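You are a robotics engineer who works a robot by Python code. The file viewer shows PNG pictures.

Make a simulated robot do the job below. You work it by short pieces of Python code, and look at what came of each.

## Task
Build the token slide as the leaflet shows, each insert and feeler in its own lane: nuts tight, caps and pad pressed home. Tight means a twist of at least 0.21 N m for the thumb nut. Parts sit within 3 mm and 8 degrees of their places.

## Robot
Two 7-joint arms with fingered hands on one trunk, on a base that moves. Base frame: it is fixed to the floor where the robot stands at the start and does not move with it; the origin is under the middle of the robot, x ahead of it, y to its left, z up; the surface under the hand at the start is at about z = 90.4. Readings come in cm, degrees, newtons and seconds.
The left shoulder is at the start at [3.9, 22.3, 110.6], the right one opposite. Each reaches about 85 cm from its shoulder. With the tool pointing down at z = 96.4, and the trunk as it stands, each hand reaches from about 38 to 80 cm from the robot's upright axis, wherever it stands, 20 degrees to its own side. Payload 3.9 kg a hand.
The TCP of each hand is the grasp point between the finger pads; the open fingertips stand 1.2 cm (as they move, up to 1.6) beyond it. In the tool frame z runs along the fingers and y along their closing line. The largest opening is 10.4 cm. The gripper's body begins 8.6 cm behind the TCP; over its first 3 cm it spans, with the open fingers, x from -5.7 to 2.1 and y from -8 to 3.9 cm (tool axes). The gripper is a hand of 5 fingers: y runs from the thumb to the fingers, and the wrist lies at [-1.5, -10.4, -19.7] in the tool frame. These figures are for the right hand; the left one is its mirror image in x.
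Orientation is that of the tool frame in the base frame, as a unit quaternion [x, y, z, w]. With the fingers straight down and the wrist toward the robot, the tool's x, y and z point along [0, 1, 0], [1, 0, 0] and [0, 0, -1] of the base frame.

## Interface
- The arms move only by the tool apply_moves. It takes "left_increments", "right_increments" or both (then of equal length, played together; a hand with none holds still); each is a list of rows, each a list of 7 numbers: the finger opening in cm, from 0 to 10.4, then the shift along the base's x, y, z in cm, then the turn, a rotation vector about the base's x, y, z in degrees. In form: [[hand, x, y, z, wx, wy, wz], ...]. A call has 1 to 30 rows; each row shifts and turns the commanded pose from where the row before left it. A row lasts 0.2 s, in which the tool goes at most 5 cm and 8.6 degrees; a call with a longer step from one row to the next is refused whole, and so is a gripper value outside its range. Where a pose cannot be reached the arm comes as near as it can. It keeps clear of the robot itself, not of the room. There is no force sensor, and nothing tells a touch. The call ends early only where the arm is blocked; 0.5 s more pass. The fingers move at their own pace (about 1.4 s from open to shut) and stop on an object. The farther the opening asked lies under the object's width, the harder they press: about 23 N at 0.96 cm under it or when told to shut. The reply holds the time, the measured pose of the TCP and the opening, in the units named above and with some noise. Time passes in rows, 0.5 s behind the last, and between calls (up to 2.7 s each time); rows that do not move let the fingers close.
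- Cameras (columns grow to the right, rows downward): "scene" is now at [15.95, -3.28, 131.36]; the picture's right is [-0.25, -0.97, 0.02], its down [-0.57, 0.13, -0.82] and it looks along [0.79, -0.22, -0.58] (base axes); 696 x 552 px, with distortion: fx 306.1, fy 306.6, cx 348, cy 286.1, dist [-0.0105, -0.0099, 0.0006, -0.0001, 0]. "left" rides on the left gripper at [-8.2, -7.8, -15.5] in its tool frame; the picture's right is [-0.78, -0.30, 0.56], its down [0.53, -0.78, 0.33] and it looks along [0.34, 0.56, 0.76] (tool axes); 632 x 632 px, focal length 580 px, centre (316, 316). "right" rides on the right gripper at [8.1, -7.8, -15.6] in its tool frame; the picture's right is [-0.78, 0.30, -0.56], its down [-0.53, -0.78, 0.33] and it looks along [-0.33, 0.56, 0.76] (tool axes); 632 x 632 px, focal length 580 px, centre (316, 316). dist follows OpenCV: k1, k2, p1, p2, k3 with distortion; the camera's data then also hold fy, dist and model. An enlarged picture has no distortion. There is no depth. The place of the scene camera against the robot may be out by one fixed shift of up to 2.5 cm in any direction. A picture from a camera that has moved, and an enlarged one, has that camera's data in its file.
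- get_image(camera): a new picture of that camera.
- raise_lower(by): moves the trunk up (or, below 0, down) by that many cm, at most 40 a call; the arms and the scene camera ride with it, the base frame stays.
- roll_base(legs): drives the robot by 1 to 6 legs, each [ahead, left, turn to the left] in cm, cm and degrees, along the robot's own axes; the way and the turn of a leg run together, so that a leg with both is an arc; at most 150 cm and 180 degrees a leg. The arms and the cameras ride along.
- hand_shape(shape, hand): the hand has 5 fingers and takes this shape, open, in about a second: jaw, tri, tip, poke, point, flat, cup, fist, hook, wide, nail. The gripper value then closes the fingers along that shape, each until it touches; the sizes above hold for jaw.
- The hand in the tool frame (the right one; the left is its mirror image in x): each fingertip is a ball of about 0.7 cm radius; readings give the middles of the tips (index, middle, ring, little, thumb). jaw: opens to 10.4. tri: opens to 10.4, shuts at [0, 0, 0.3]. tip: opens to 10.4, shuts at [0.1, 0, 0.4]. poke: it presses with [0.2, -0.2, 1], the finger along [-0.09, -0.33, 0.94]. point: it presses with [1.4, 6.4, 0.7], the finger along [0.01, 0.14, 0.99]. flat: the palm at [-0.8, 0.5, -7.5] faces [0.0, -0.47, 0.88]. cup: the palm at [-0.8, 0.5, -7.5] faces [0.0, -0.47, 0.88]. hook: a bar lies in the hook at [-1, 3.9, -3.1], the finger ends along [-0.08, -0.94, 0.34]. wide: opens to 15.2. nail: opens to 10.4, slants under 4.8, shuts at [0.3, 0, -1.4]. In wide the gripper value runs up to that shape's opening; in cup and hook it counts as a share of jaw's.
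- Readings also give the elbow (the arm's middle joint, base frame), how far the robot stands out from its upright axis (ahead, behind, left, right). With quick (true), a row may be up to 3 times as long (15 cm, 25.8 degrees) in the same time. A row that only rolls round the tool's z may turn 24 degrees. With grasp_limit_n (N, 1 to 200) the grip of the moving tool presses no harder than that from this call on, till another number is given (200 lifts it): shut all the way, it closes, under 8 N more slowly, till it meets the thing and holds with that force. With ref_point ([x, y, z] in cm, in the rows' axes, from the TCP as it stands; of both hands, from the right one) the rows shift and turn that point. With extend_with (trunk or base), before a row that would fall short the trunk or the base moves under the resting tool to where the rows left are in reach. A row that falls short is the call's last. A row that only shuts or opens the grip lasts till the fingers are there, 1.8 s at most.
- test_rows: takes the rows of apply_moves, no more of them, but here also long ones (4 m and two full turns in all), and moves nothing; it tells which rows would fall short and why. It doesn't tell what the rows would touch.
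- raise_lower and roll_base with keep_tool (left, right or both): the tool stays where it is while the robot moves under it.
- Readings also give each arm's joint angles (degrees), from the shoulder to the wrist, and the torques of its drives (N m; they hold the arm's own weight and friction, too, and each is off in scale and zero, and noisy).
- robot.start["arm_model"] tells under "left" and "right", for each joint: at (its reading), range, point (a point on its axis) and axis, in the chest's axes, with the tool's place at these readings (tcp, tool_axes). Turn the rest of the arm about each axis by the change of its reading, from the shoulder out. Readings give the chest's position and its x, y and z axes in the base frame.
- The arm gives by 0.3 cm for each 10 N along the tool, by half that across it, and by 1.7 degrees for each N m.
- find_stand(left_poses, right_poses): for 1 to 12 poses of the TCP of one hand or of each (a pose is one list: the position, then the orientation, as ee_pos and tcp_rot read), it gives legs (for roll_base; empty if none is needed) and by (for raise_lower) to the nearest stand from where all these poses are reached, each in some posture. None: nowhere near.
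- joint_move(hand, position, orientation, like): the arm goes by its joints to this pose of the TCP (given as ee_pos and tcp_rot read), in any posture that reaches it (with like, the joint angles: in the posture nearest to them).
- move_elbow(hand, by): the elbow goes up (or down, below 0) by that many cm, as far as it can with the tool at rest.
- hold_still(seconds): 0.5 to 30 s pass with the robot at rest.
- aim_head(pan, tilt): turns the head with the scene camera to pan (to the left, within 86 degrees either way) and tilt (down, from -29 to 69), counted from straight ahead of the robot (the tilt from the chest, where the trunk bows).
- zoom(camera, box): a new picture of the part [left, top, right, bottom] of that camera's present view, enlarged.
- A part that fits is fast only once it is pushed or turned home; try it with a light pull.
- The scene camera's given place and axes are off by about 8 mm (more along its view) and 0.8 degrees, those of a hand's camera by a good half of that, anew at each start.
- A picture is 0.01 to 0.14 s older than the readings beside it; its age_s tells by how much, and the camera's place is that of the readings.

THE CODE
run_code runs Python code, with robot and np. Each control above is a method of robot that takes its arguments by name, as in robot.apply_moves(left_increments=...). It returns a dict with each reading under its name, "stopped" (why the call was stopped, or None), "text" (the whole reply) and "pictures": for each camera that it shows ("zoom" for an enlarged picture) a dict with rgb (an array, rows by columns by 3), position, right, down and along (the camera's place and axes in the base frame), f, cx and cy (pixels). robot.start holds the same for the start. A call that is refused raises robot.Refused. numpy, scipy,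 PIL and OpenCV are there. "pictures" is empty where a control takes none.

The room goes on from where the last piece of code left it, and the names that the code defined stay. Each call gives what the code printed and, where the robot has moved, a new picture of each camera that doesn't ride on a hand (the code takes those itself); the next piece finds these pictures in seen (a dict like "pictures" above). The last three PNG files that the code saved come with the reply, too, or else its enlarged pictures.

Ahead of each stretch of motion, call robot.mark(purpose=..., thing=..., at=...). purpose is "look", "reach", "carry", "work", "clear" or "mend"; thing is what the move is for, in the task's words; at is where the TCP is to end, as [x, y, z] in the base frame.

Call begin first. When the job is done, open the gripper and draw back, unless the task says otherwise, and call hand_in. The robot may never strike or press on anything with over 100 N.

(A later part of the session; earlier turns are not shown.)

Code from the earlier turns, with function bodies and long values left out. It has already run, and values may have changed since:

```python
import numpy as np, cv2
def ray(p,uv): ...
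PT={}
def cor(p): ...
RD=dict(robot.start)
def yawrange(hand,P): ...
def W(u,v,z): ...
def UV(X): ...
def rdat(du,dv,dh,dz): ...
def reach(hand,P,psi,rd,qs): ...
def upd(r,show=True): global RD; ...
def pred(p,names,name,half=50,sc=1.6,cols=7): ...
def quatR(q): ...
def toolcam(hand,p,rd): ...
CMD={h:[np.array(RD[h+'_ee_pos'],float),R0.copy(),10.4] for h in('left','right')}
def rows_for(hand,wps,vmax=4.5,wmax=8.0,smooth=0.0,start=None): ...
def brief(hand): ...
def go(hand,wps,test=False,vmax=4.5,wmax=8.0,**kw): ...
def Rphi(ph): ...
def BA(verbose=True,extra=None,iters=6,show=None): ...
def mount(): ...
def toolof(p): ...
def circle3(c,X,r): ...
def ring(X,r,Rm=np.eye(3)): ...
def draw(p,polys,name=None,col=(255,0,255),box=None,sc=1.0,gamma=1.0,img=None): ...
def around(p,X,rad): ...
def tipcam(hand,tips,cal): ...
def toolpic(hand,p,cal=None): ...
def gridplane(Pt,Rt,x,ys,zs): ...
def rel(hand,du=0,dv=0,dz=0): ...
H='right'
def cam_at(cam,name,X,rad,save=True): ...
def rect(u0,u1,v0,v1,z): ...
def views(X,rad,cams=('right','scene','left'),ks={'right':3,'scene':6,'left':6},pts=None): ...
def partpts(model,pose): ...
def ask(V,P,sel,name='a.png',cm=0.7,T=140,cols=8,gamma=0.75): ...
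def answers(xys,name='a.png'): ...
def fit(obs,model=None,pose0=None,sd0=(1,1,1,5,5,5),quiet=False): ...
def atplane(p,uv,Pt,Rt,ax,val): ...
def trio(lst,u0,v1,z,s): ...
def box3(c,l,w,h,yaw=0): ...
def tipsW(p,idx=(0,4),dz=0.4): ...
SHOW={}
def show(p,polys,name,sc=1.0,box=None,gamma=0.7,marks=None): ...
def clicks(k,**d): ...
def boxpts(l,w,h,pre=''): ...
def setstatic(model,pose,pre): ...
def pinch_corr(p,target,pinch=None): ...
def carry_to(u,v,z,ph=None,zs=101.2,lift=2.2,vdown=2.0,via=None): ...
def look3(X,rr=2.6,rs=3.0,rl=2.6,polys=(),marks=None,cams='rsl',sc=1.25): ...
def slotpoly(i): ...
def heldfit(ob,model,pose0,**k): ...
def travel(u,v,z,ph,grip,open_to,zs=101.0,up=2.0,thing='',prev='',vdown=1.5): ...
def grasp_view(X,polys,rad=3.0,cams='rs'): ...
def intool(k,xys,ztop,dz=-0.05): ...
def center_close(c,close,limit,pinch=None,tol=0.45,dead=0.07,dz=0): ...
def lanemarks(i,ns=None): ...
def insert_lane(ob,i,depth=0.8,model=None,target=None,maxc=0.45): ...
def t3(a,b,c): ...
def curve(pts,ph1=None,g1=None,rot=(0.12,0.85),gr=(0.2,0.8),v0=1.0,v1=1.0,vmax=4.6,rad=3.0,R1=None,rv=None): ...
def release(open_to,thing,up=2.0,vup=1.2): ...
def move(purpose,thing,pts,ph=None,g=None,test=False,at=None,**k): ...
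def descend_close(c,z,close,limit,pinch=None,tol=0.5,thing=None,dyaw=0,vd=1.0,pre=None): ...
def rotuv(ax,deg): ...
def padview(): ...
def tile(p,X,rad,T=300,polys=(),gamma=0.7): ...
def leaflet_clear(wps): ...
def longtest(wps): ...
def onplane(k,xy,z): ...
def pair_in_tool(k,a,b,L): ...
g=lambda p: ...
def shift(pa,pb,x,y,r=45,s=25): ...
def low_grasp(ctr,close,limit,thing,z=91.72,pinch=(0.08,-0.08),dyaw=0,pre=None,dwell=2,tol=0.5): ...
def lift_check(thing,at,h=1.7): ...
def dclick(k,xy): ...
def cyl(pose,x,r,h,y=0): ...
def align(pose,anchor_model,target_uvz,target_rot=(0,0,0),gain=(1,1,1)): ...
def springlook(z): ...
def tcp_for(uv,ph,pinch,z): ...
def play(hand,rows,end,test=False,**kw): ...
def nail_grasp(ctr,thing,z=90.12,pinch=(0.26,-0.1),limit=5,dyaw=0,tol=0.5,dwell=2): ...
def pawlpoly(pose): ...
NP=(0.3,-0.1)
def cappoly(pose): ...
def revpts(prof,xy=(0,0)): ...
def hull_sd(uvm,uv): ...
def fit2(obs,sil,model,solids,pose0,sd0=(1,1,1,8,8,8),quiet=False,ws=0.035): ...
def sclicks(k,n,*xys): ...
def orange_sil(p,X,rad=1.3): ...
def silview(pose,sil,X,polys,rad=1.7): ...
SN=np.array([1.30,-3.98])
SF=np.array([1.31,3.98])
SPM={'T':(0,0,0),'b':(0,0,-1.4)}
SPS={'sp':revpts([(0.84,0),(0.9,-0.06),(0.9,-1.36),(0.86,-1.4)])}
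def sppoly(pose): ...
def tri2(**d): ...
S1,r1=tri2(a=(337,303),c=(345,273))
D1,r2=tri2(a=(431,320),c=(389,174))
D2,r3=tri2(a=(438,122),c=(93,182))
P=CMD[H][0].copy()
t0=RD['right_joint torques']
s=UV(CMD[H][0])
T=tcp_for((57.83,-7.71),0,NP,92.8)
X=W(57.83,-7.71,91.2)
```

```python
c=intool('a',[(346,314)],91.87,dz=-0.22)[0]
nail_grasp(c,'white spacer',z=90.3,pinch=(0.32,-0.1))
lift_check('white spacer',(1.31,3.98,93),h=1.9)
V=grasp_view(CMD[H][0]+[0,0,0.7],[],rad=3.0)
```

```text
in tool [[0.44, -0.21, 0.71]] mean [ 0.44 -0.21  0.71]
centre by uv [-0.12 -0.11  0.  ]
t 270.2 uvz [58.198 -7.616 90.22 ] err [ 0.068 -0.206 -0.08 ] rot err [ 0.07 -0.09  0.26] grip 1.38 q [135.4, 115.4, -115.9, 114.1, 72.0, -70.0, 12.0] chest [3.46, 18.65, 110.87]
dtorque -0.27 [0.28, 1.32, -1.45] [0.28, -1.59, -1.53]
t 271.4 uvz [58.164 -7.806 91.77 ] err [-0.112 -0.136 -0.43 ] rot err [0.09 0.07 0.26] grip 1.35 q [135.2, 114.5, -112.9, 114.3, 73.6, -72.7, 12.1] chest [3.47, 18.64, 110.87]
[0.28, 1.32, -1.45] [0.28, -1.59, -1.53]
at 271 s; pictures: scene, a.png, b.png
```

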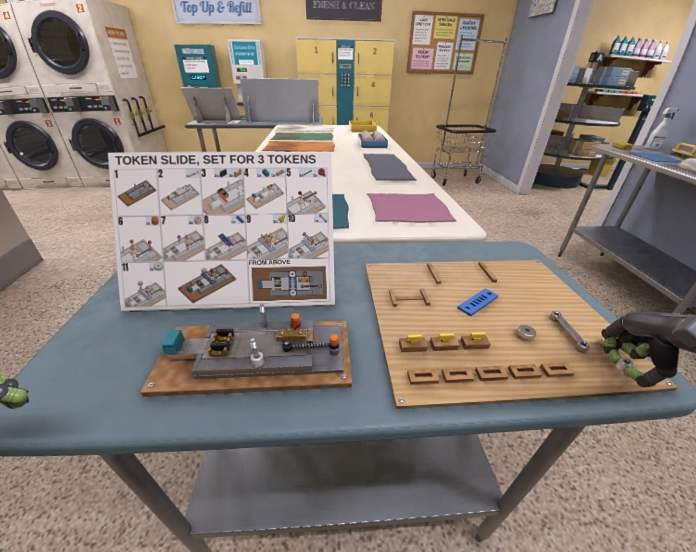

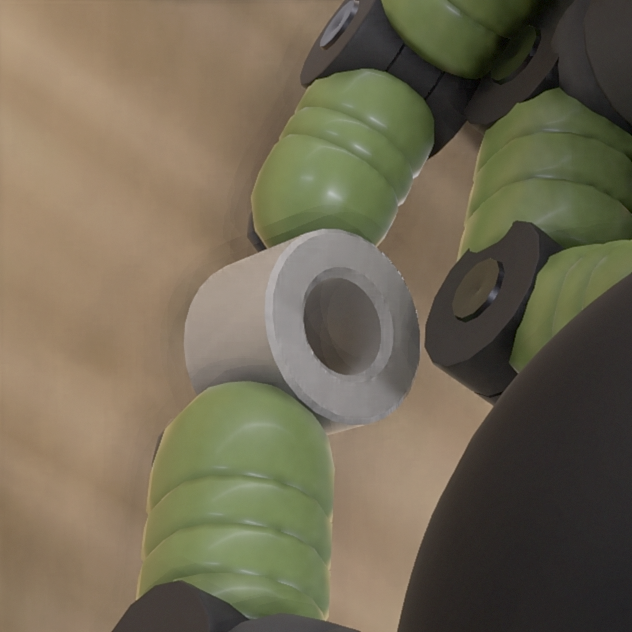

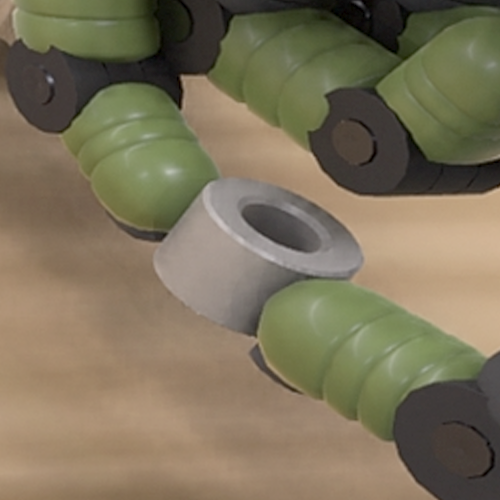

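```python
s=UV(CMD[H][0]);T=np.array([1.44,4.25,98.0])
move('carry','white spacer',[(s[0]-0.8,s[1]+0.2,97.5),(T[0]+7,T[1]-0.5,100.5),(T[0],T[1],100.0),tuple(T)],0,None,at=(T[0],T[1],93),v1=0.6)
V=look3(W(*SF,98.2),rr=2.4,rs=2.4,rl=2.4,marks={'stud':W(*SF,97.645)},sc=1)
```

```text
t 276.0 uvz [ 1.596  4.314 97.9  ] err [ 0.032 -0.166 -0.1  ] rot err [0.1  0.23 0.26] grip 1.16 q [118.2, 13.8, -108.3, 88.2, 75.2, -74.7, 88.2] chest [3.55, 18.72, 111.31]
at 276 s; pictures: scene, a.png, b.png, c.png
```

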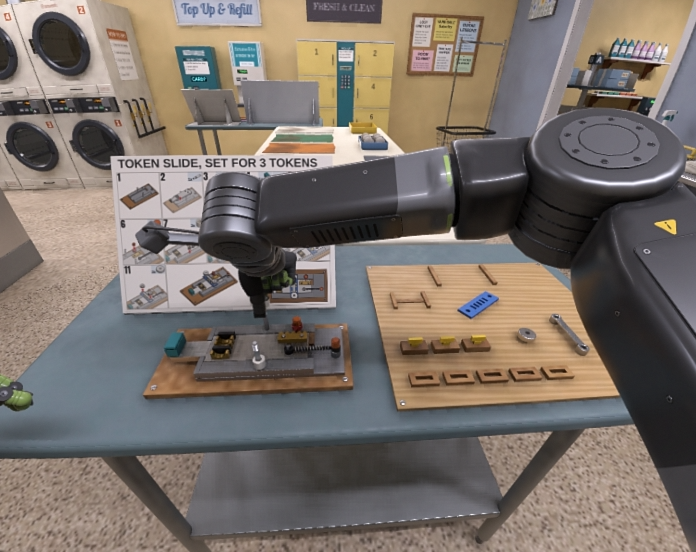

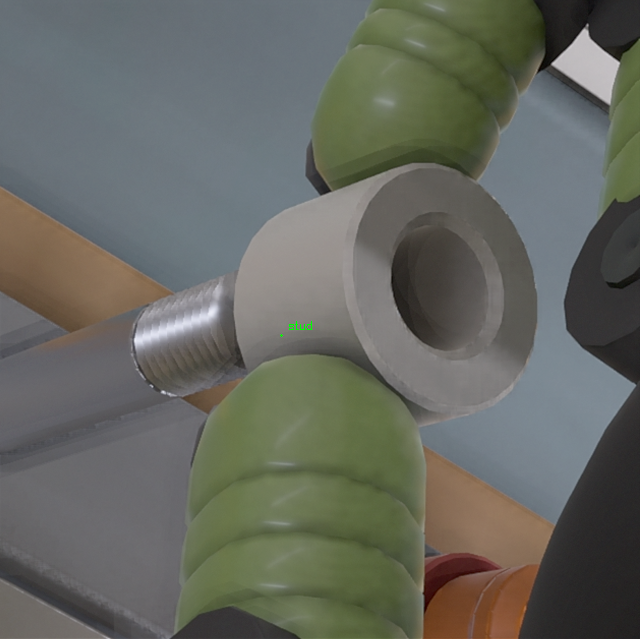

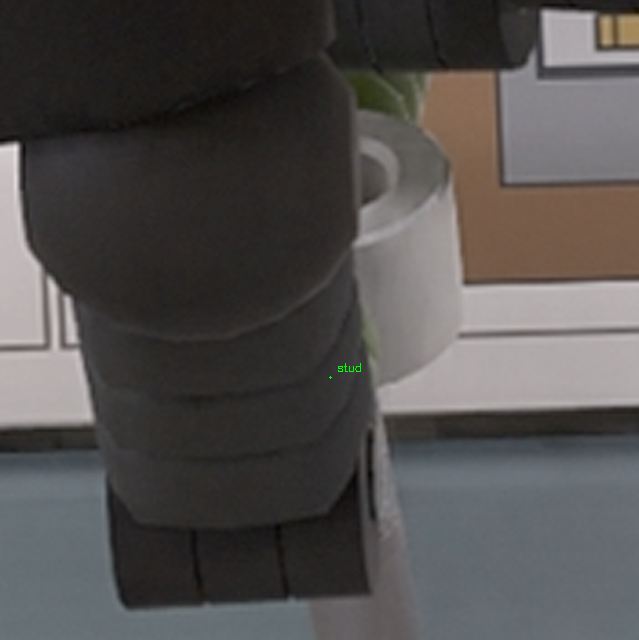

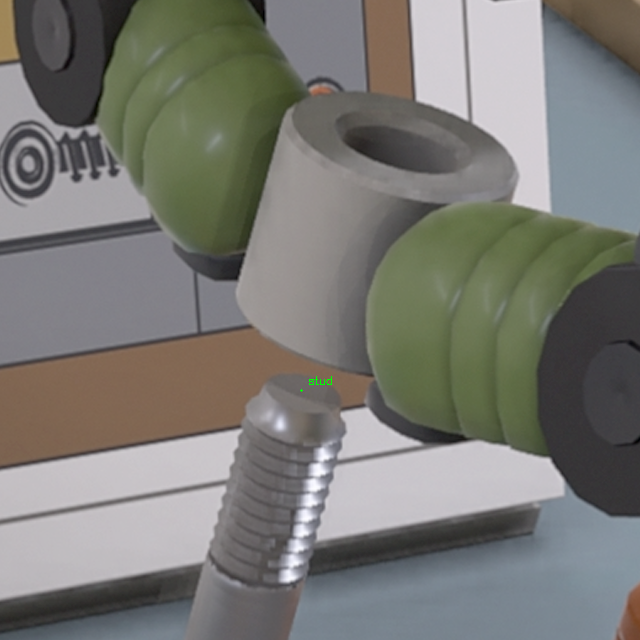

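```python
sil=sclicks('a','sp',(236,300),(246,255),(275,217),(350,184),(420,164),(485,190),(535,290),(520,375),(470,413),(430,424),(243,360))+sclicks('a','studF',(2,360),(60,338),(130,311),(2,462),(80,430),(160,400))
sil+=sclicks('b','sp',(385,115),(440,145),(456,200),(463,310),(445,350),(400,380))+sclicks('b','studF',(310,610),(314,635),(404,530),(419,635))
sil+=sclicks('c','sp',(287,112),(262,200),(238,290),(255,328),(310,358),(360,373),(350,92),(430,105),(500,140),(519,175))+sclicks('c','studF',(208,562),(188,635),(304,585),(290,635))
ob=clicks('a',T=(446,284),thrF=(167,352))+clicks('c',T=(404,143),thrF=(257,570),topF=(302,394))
pose,Q=fit2(ob,sil,SPM,SPS,[1.31,3.98,99.7,0,0,0],sd0=(1,1,0.2,3,3,1));print(Q,RD['right_fingertips'])
silview(pose,sil,W(*SF,98.3),sppoly(pose)+[ring(W(*SF,96.45),0.39),ring(W(*SF,97.645),0.3)],rad=2.2)
```

```text
pose [ 1.631  4.018 99.699 -3.09   2.612 -0.083] sd [0.017 0.019 0.02  0.75  0.671 0.994]
res r.T:0.01 r.thrF:0.06 l.T:0.03 l.thrF:0.11 l.topF:0.13 | sil r.sp(11):-0.008/0.010 r.studF(6):0.009/0.030 s.sp(6):-0.015/0.009 s.studF(4):0.000/0.018 l.sp(10):-0.005/0.004 l.studF(4):-0.007/0.003
{'T': array([ 1.631,  4.018, 99.699]), 'b': array([ 1.567,  3.942, 98.302])} [[0.28, 1.25, -1.27], [-0.87, -0.35, -5.67], [-2.45, -0.5, -6.4], [-3.69, -0.7, -6.93], [0.28, -1.59, -1.53]]
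at 276 s; pictures: d.png
```

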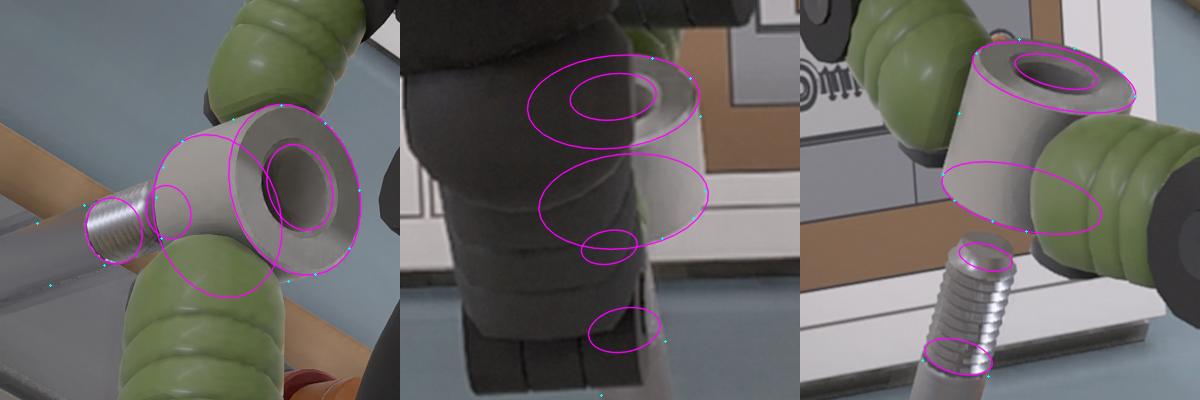

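```python
for n,S_ in(('N',SN),('F',SF)): PT['thr'+n]=W(*S_,96.3)
pose,Q=fit2(ob,sil,SPM,SPS,[1.6,3.98,99.7,0,0,0],sd0=(1,1,0.2,3,3,1));print(Q)
d=np.r_[SF-(0.75*Q['b'][:2]+0.25*Q['T'][:2]),0];print(d);assert np.abs(d).max()<0.4
t0=RD['right_joint torques']
go(H,[(rel(H,d[0],d[1],-0.3),None,None,0.25),(rel(H,d[0],d[1],-1.1),None,None,0.25),(rel(H,d[0],d[1],-2.3),None,None,0.45)])
print(np.array(RD['right_joint torques'])-t0,RD['right_fingertips'][0],RD['right_fingertips'][4],UV(CMD[H][0]))
V=look3(W(*SF,97.2),rr=3.2,rs=3.4,rl=3.2,cams='rl')
```

```text
pose [ 1.622  4.005 99.63  -2.975  2.665 -0.029] sd [0.017 0.019 0.02  0.75  0.673 0.994]
res r.T:0.02 r.thrF:0.04 l.T:0.03 l.thrF:0.04 l.topF:0.06 | sil r.sp(11):-0.006/0.009 r.studF(6):0.011/0.029 s.sp(6):-0.011/0.008 s.studF(4):0.001/0.014 l.sp(10):-0.005/0.004 l.studF(4):-0.006/0.003
{'T': array([ 1.622,  4.005, 99.63 ]), 'b': array([ 1.557,  3.932, 98.234])}
[-0.263  0.03   0.   ]
t 278.2 uvz [ 1.358  4.491 95.46 ] err [ 0.173 -0.218 -0.24 ] rot err [0.02 0.16 0.19] grip 1.11 q [118.4, 12.8, -110.8, 88.4, 74.9, -72.6, 90.2] chest [3.68, 18.71, 110.57]
[-0.92 -0.65 -0.24 -0.83 -0.3   0.38 -0.04] [0.28, 1.25, -1.27] [0.52, -1.58, -1.55] [ 1.177  4.28  95.7  ]
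at 278 s; pictures: scene, a.png, c.png
```

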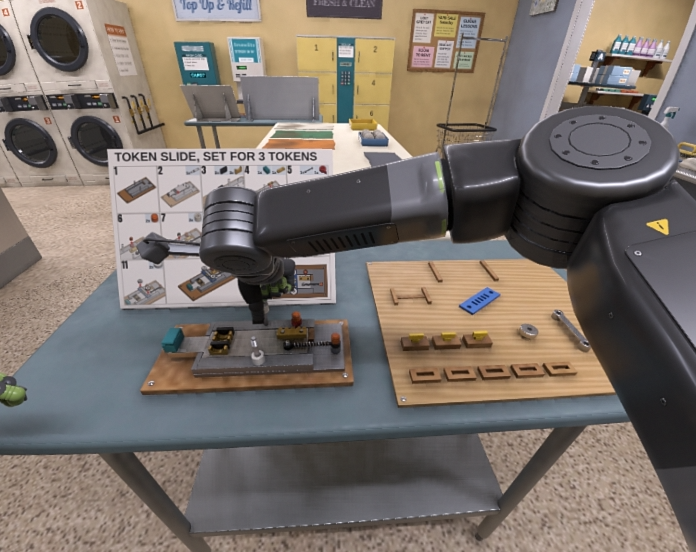

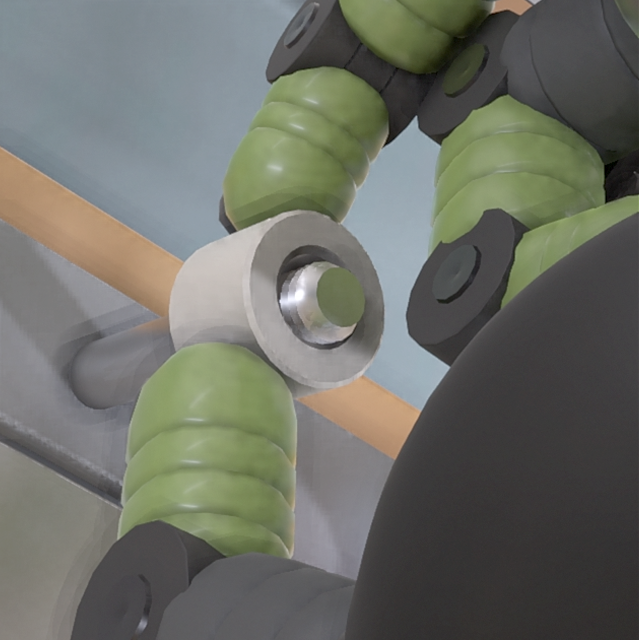

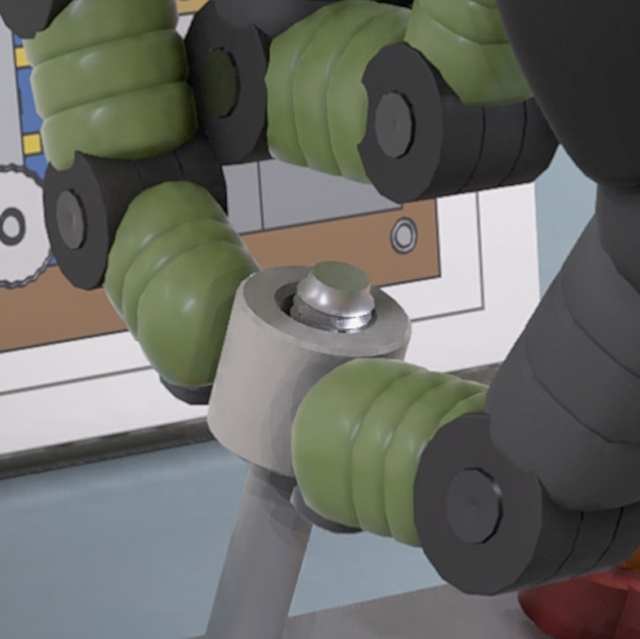

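```python
go(H,[(rel(H,0.5,0,-0.3),None,None,0.2),(rel(H,0.5,0,-0.55),None,None,0.25)])
print(np.array(RD['right_joint torques'])-t0,RD['right_fingertips'][0],RD['right_fingertips'][4],UV(CMD[H][0]))
V=look3(W(*SF,97.2),rr=3.2,rs=3.4,rl=3.2,cams='rl')
```

```text
t 279.4 uvz [ 1.579  4.249 94.95 ] err [-0.011  0.102 -0.2  ] rot err [0.02 0.16 0.51] grip 1.14 q [117.9, 13.5, -111.1, 89.4, 73.9, -72.2, 90.7] chest [3.74, 18.85, 110.63]
[-1.04  0.9  -1.89 -0.42 -0.16 -0.64 -0.08] [0.35, 1.19, -1.33] [0.53, -1.56, -1.5] [ 1.677  4.28  95.15 ]
at 279 s; pictures: scene, a.png, c.png
```

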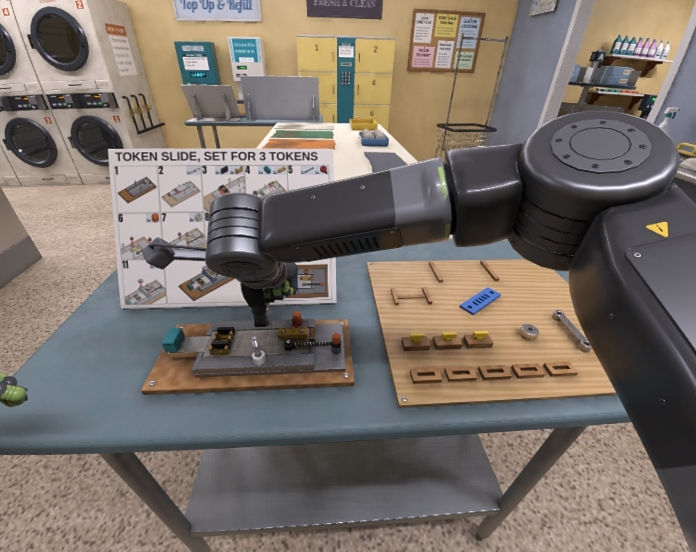

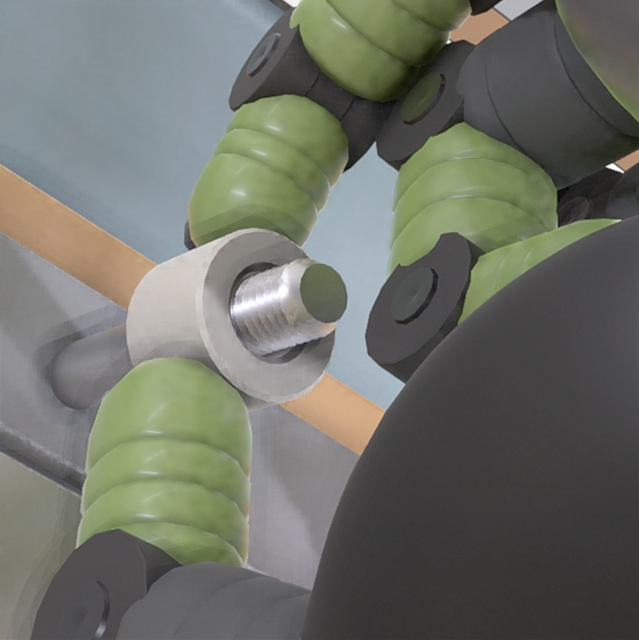

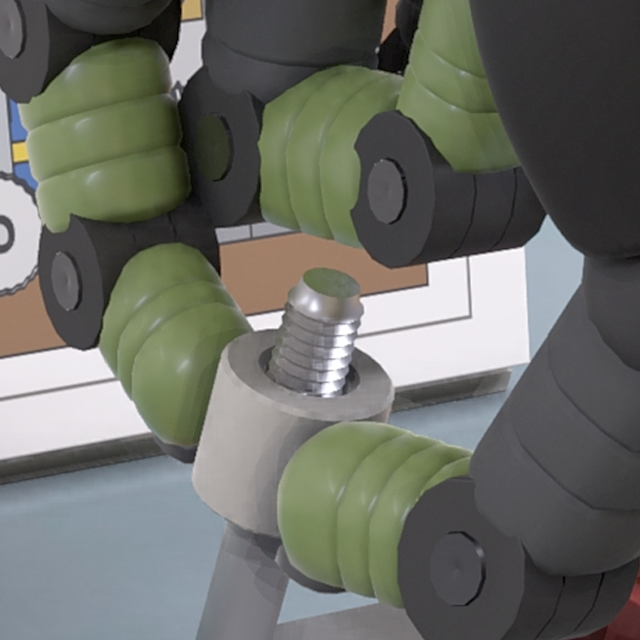

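```python
S1,r1=tri2(a=(323,292),c=(329,283));D1,r2=tri2(a=(414,295),c=(384,190))
print(UV(S1),r1,r2,CMD[H][1].T@(D1-S1))
```

```text
[ 1.035  3.89  97.702] [0.13, 0.13] [0.11, 0.11] [-0.396 -0.009 -0.903]
at 279 s; pictures: none, as the robot has not moved
```

```python
go(H,[(rel(H,0.12,0,-0.3),None,None,0.3),(rel(H,0.12,0,-1.5),None,None,0.4),(rel(H,0.12,0,-2.2),None,None,0.35)])
print(np.array(RD['right_joint torques'])-t0,RD['right_fingertips'],UV(CMD[H][0]))
V=look3(W(*SF,95.2),rr=3.6,rs=3.8,rl=3.6,cams='rl')
```

```text
t 281.1 uvz [ 1.556  4.469 92.94 ] err [ 0.232  0.2   -0.01 ] rot err [0.09 0.07 0.19] grip 1.18 q [116.0, 13.4, -112.0, 89.9, 71.6, -71.4, 92.7] chest [3.74, 18.88, 110.63]
[-1.91  1.24 -2.78 -0.24  0.05 -1.07 -0.19] [[0.39, 1.23, -1.41], [-0.82, -0.29, -5.66], [-2.45, -0.5, -6.4], [-3.71, -0.64, -6.86], [0.39, -1.55, -1.58]] [ 1.797  4.28  92.95 ]
at 281 s; pictures: scene, a.png, c.png
```

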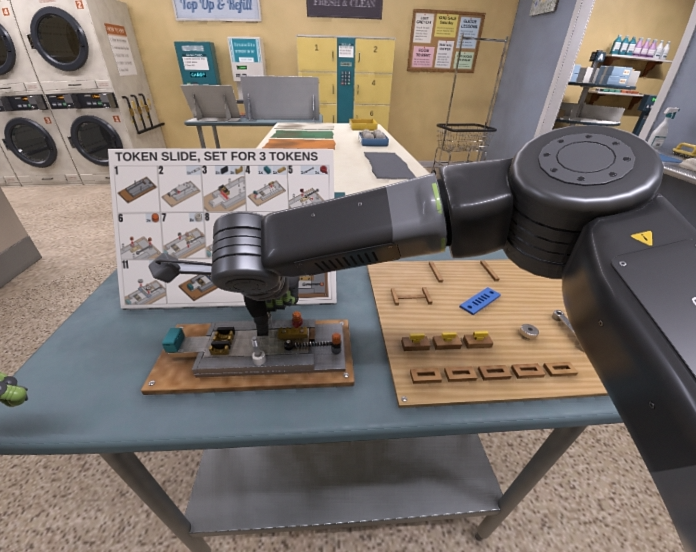

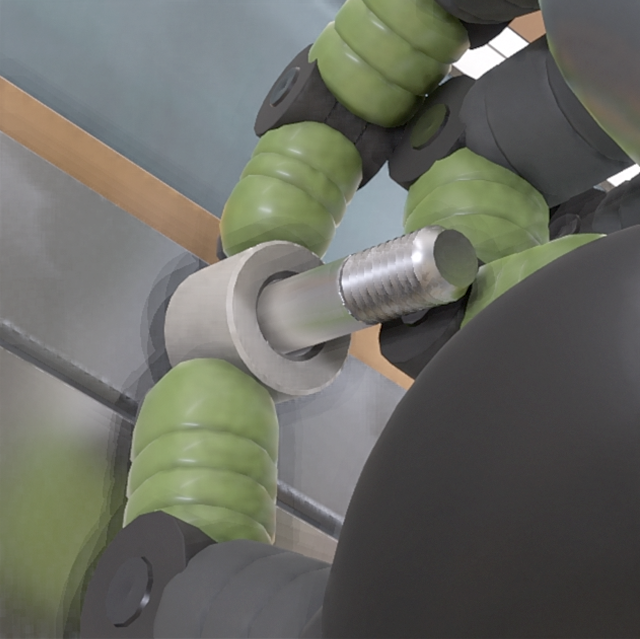

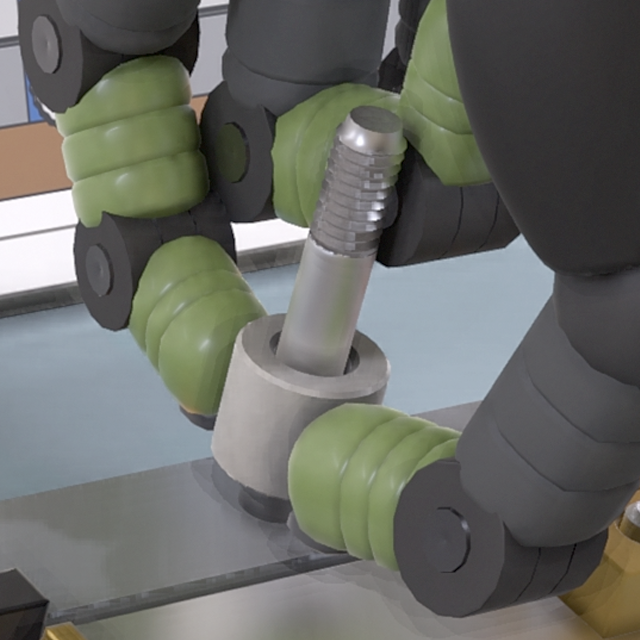

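```python
robot.mark(purpose='clear',thing='white spacer',at=[float(x) for x in rel(H,0.1,0,5.1)])
go(H,[(None,None,2.8),(rel(H,0.05,0,1.0),None,None,1.0),(rel(H,0.1,0,5.1),None,None,1.5)])
s=UV(CMD[H][0]);BC=np.array([42.985,11.47]);bd=np.array([np.cos(np.radians(34.5)),np.sin(np.radians(34.5))])
T=tcp_for(BC-0.4*bd,34.5,NP,92.5)
move('reach','blue bridge',[(s[0]+0.6,s[1],100.0),(T[0]-5,T[1]-1,97.6),(T[0],T[1],95.0),tuple(T)],34.5,4.2,at=(T[0],T[1],90.15),v1=0.8,rot=(0.15,0.8))
X=W(*BC,90.9)
V=grasp_view(X,[ring(W(39.69,9.21,91.06),0.45),ring(W(46.28,13.73,91.06),0.45)],rad=5.8)
look3(W(1.3,0,94),rl=7,cams='l');
```

```text
t 283.6 uvz [ 2.079  4.347 97.71 ] err [ 0.031 -0.192 -0.34 ] rot err [-0.06  0.25 -0.06] grip 2.72 q [119.7, 14.2, -109.3, 88.9, 76.2, -74.3, 88.5] chest [3.7, 18.72, 110.69]
t 287.5 uvz [42.923 11.824 92.2  ] err [ 0.307 -0.139 -0.3  ] rot err [ 0.06  0.1  -0.02] grip 4.13 q [106.6, 68.8, -103.8, 79.2, 105.1, -51.6, -17.3] chest [3.52, 18.51, 111.4]
at 288 s; pictures: scene, a.png, b.png, c.png
```

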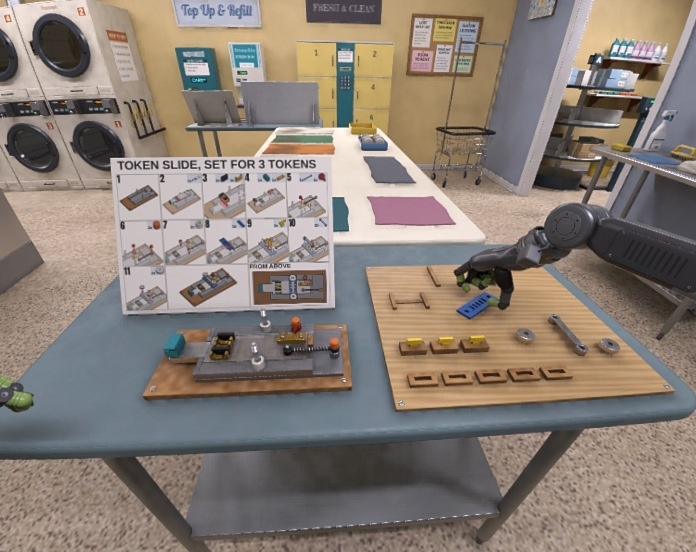

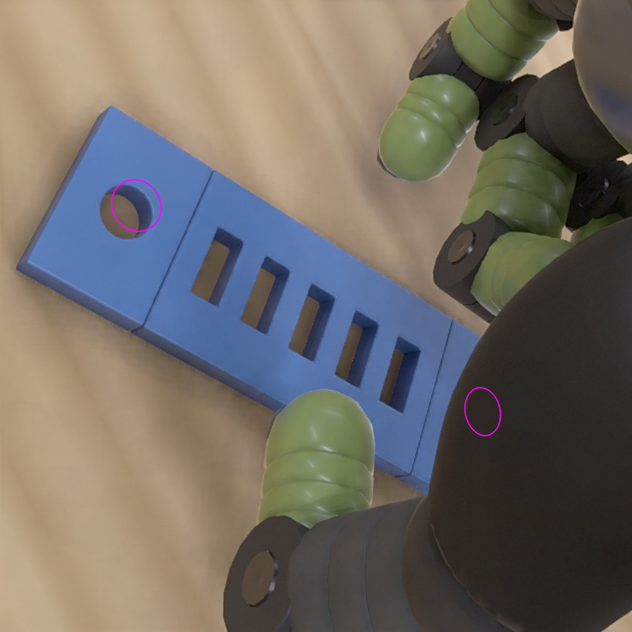

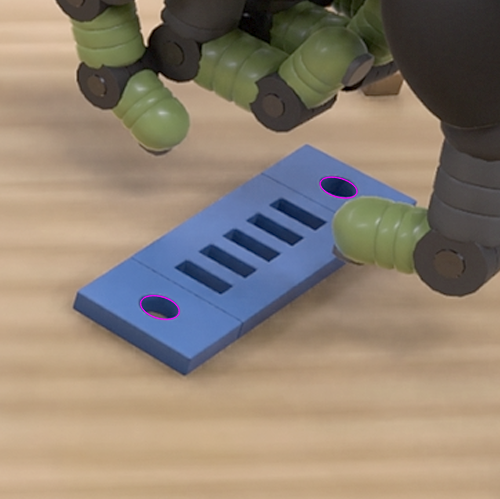

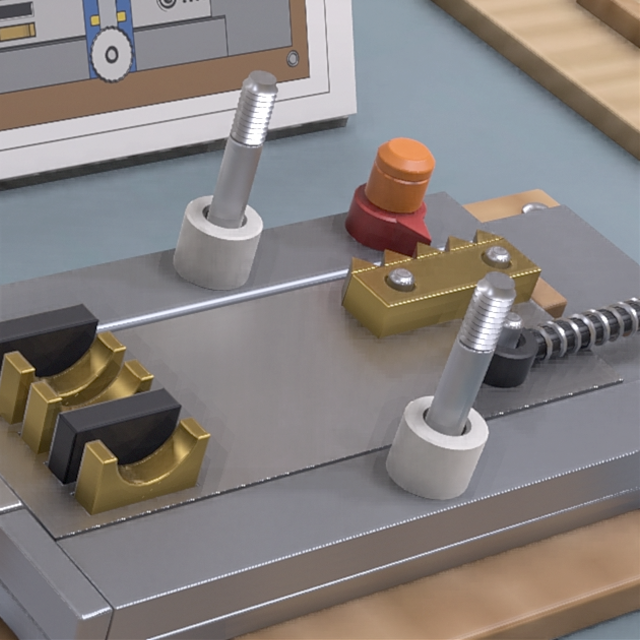

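```python
o=intool('a',[(213,171),(145,326),(452,320),(411,473),(127,211),(312,322),(112,106),(27,268)],91.06,dz=-0.2)
ctr=o[:4].mean(0);ax=(o[2]+o[3]-o[0]-o[1])/2;print(ctr,ax,np.degrees(np.arctan2(ax[1],-ax[0])),np.linalg.norm(o[0]-o[1]),np.linalg.norm(o[2]-o[3]),np.linalg.norm(o[4]-o[5]))
ax2=o[5]-o[4];print(np.degrees(np.arctan2(ax2[1],-ax2[0])))
```

```text
in tool [[2.88, 1.23, 1.24], [2.84, -1.88, 1.24], [-2.95, 1.26, 1.24], [-2.96, -1.86, 1.24], [3.97, -0.29, 1.24], [-0.03, -0.31, 1.24], [5.04, 1.25, 1.24], [5.01, -1.98, 1.24]] mean [ 1.73 -0.32  1.24]
[-0.049 -0.311  1.24 ] [-5.817  0.023  0.   ] 0.2227947535258675 3.1078284798307254 3.12511012094653 4.0000743641633845
-0.21824367663214655
at 288 s; pictures: none, as the robot has not moved
```

```python
nail_grasp((0.33,-0.31),'blue bridge',z=90.15,pinch=(0.30,-0.1),limit=8)
lift_check('blue bridge',(1.31,0,94.2),h=1.9)
V=grasp_view(CMD[H][0]+[0,0,0.5],[],rad=5.8)
```

```text
centre by uv [ 0.09 -0.19  0.  ]
t 289.9 uvz [42.977 11.498 90.03 ] err [ 0.182 -0.073 -0.12 ] rot err [ 0.1  -0.06 -0.02] grip 2.87 q [103.9, 69.3, -103.9, 79.8, 104.9, -48.8, -17.8] chest [3.51, 18.52, 111.39]
dtorque -0.68 [0.19, 2.0, -1.47] [0.23, -2.26, -1.48]
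t 291.3 uvz [42.773 11.499 91.89 ] err [ 0.222  0.127 -0.16 ] rot err [ 0.06  0.1  -0.02] grip 2.65 q [105.5, 69.3, -102.8, 79.9, 104.4, -51.4, -17.1] chest [3.53, 18.51, 111.39]
[0.19, 2.0, -1.47] [0.15, -2.23, -1.47]
at 291 s; pictures: scene, a.png, b.png
```

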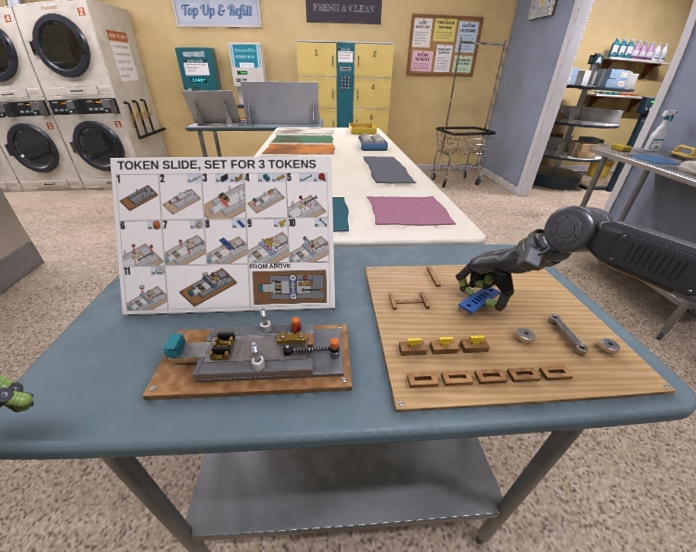

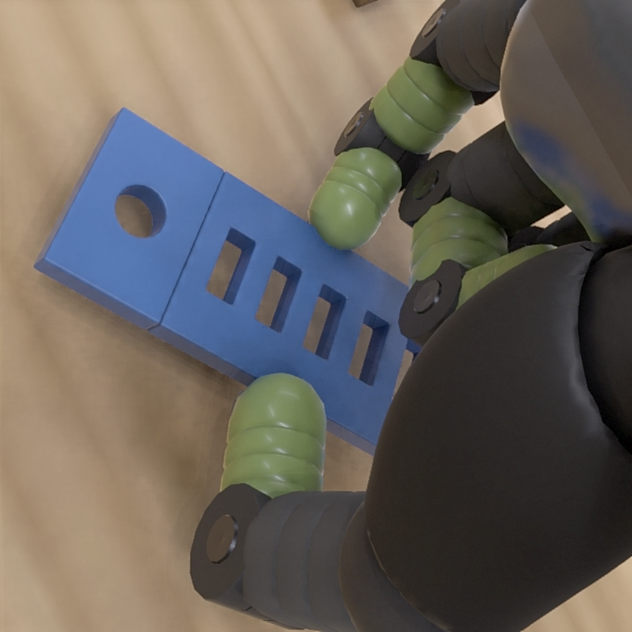

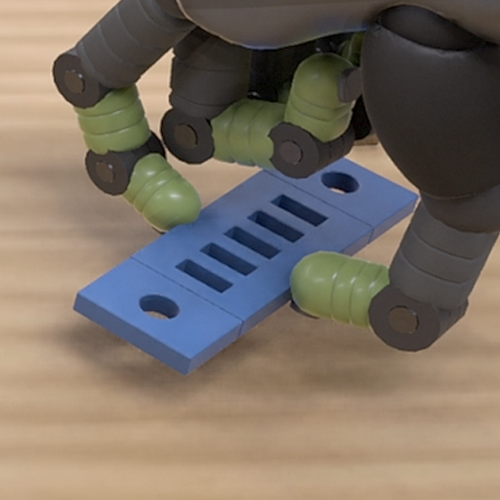

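```python
s=UV(CMD[H][0]);T=np.array([1.33,0.0,98.05])
move('carry','blue bridge',[(s[0]-0.8,s[1]-0.2,97.5),(T[0]+7,T[1]+1.5,100.5),(T[0],T[1],100.0),tuple(T)],90,None,at=(T[0],T[1],94.1),v1=0.6,vmax=3.8,rot=(0.15,0.8))
V=look3(W(1.3,0,98.2),rr=5.8,rs=5.8,rl=5.8,marks={'N':W(*SN,97.645),'F':W(*SF,97.645)},sc=1)
```

```text
t 295.7 uvz [ 1.433  0.094 97.77 ] err [ 0.072 -0.119 -0.28 ] rot err [ 0.11 -0.01  0.04] grip 2.62 q [106.3, 26.1, -94.8, 81.7, 116.3, -57.8, -28.4] chest [3.52, 18.69, 111.36]
at 296 s; pictures: scene, a.png, b.png, c.png
```

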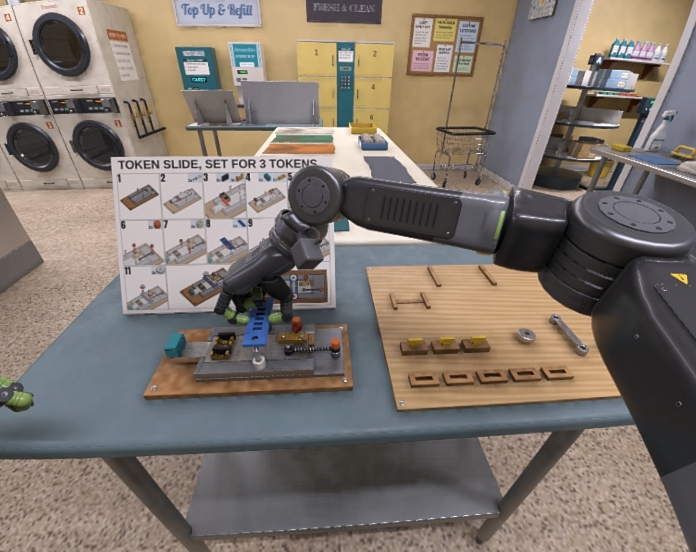

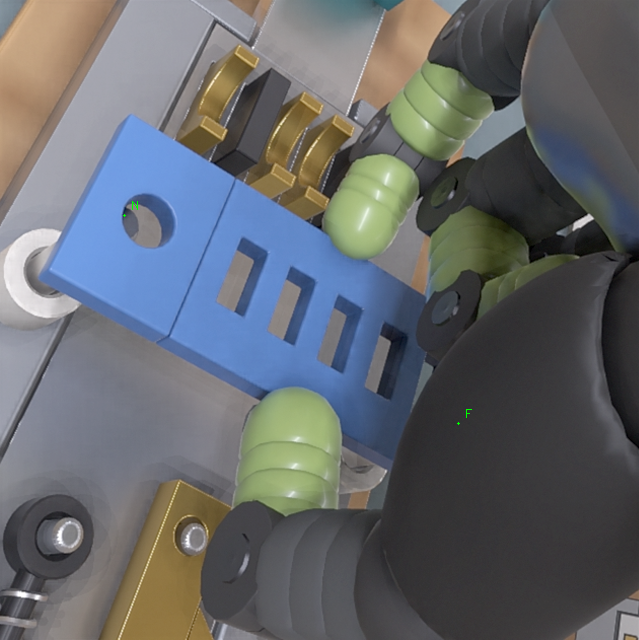

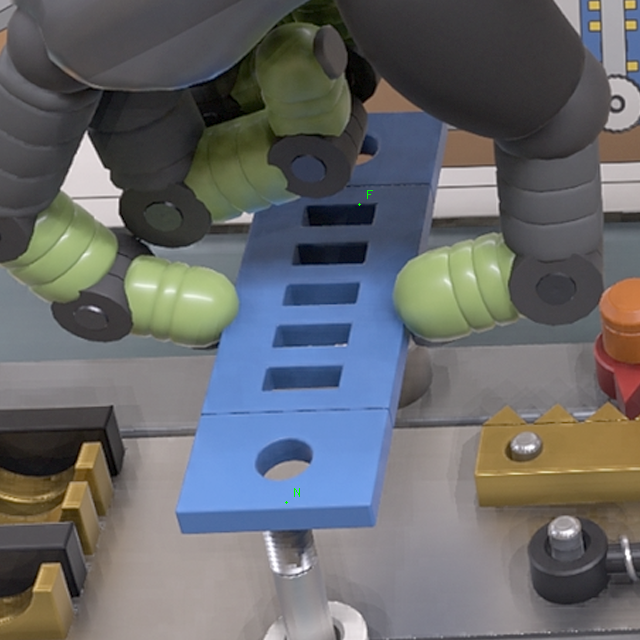

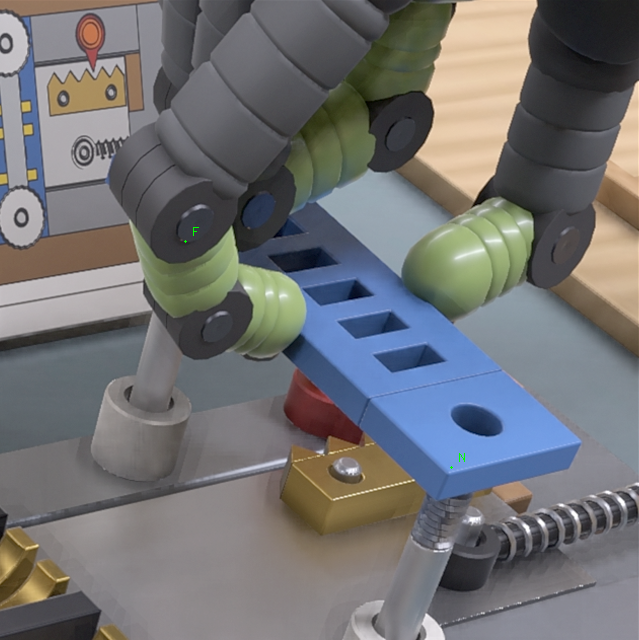

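```python
for c,n,b in(('right','a',[0,90,440,530]),('scene','b',[150,60,560,552]),('left','c',[80,190,600,632])):
    p=V[c];print(p['rgb'].shape)
X=W(1.3,-0.8,97.5)
for c,n in(('right','a'),('scene','b'),('left','c')):
    p=V[c];show(p,[],n+'.png',sc=1.6)
print({k:UV(PT[k]).round(2) for k in PT if k.startswith('zq')})
```

```text
(632, 632, 3)
(549, 696, 3)
(632, 632, 3)
{'zqNL': array([-7.37, -2.77, 92.83]), 'zqFL': array([-7.36,  2.75, 92.86]), 'zqNR': array([ 8.52, -2.75, 92.77]), 'zqFR': array([ 8.52,  2.82, 92.8 ]), 'zqp1': array([ 4.52,  1.22, 93.9 ]), 'zqp2': array([ 7.53,  1.24, 93.89]), 'zqp3': array([ 5.53, -1.37, 94.17]), 'zqotNL': array([-6.31, -2.45, 92.83]), 'zqotNR': array([-3.57, -2.44, 92.82]), 'zqotFL': array([-6.31,  2.48, 92.86]), 'zqotFR': array([-3.58,  2.49, 92.85])}
at 296 s; pictures: a.png, b.png, c.png
```

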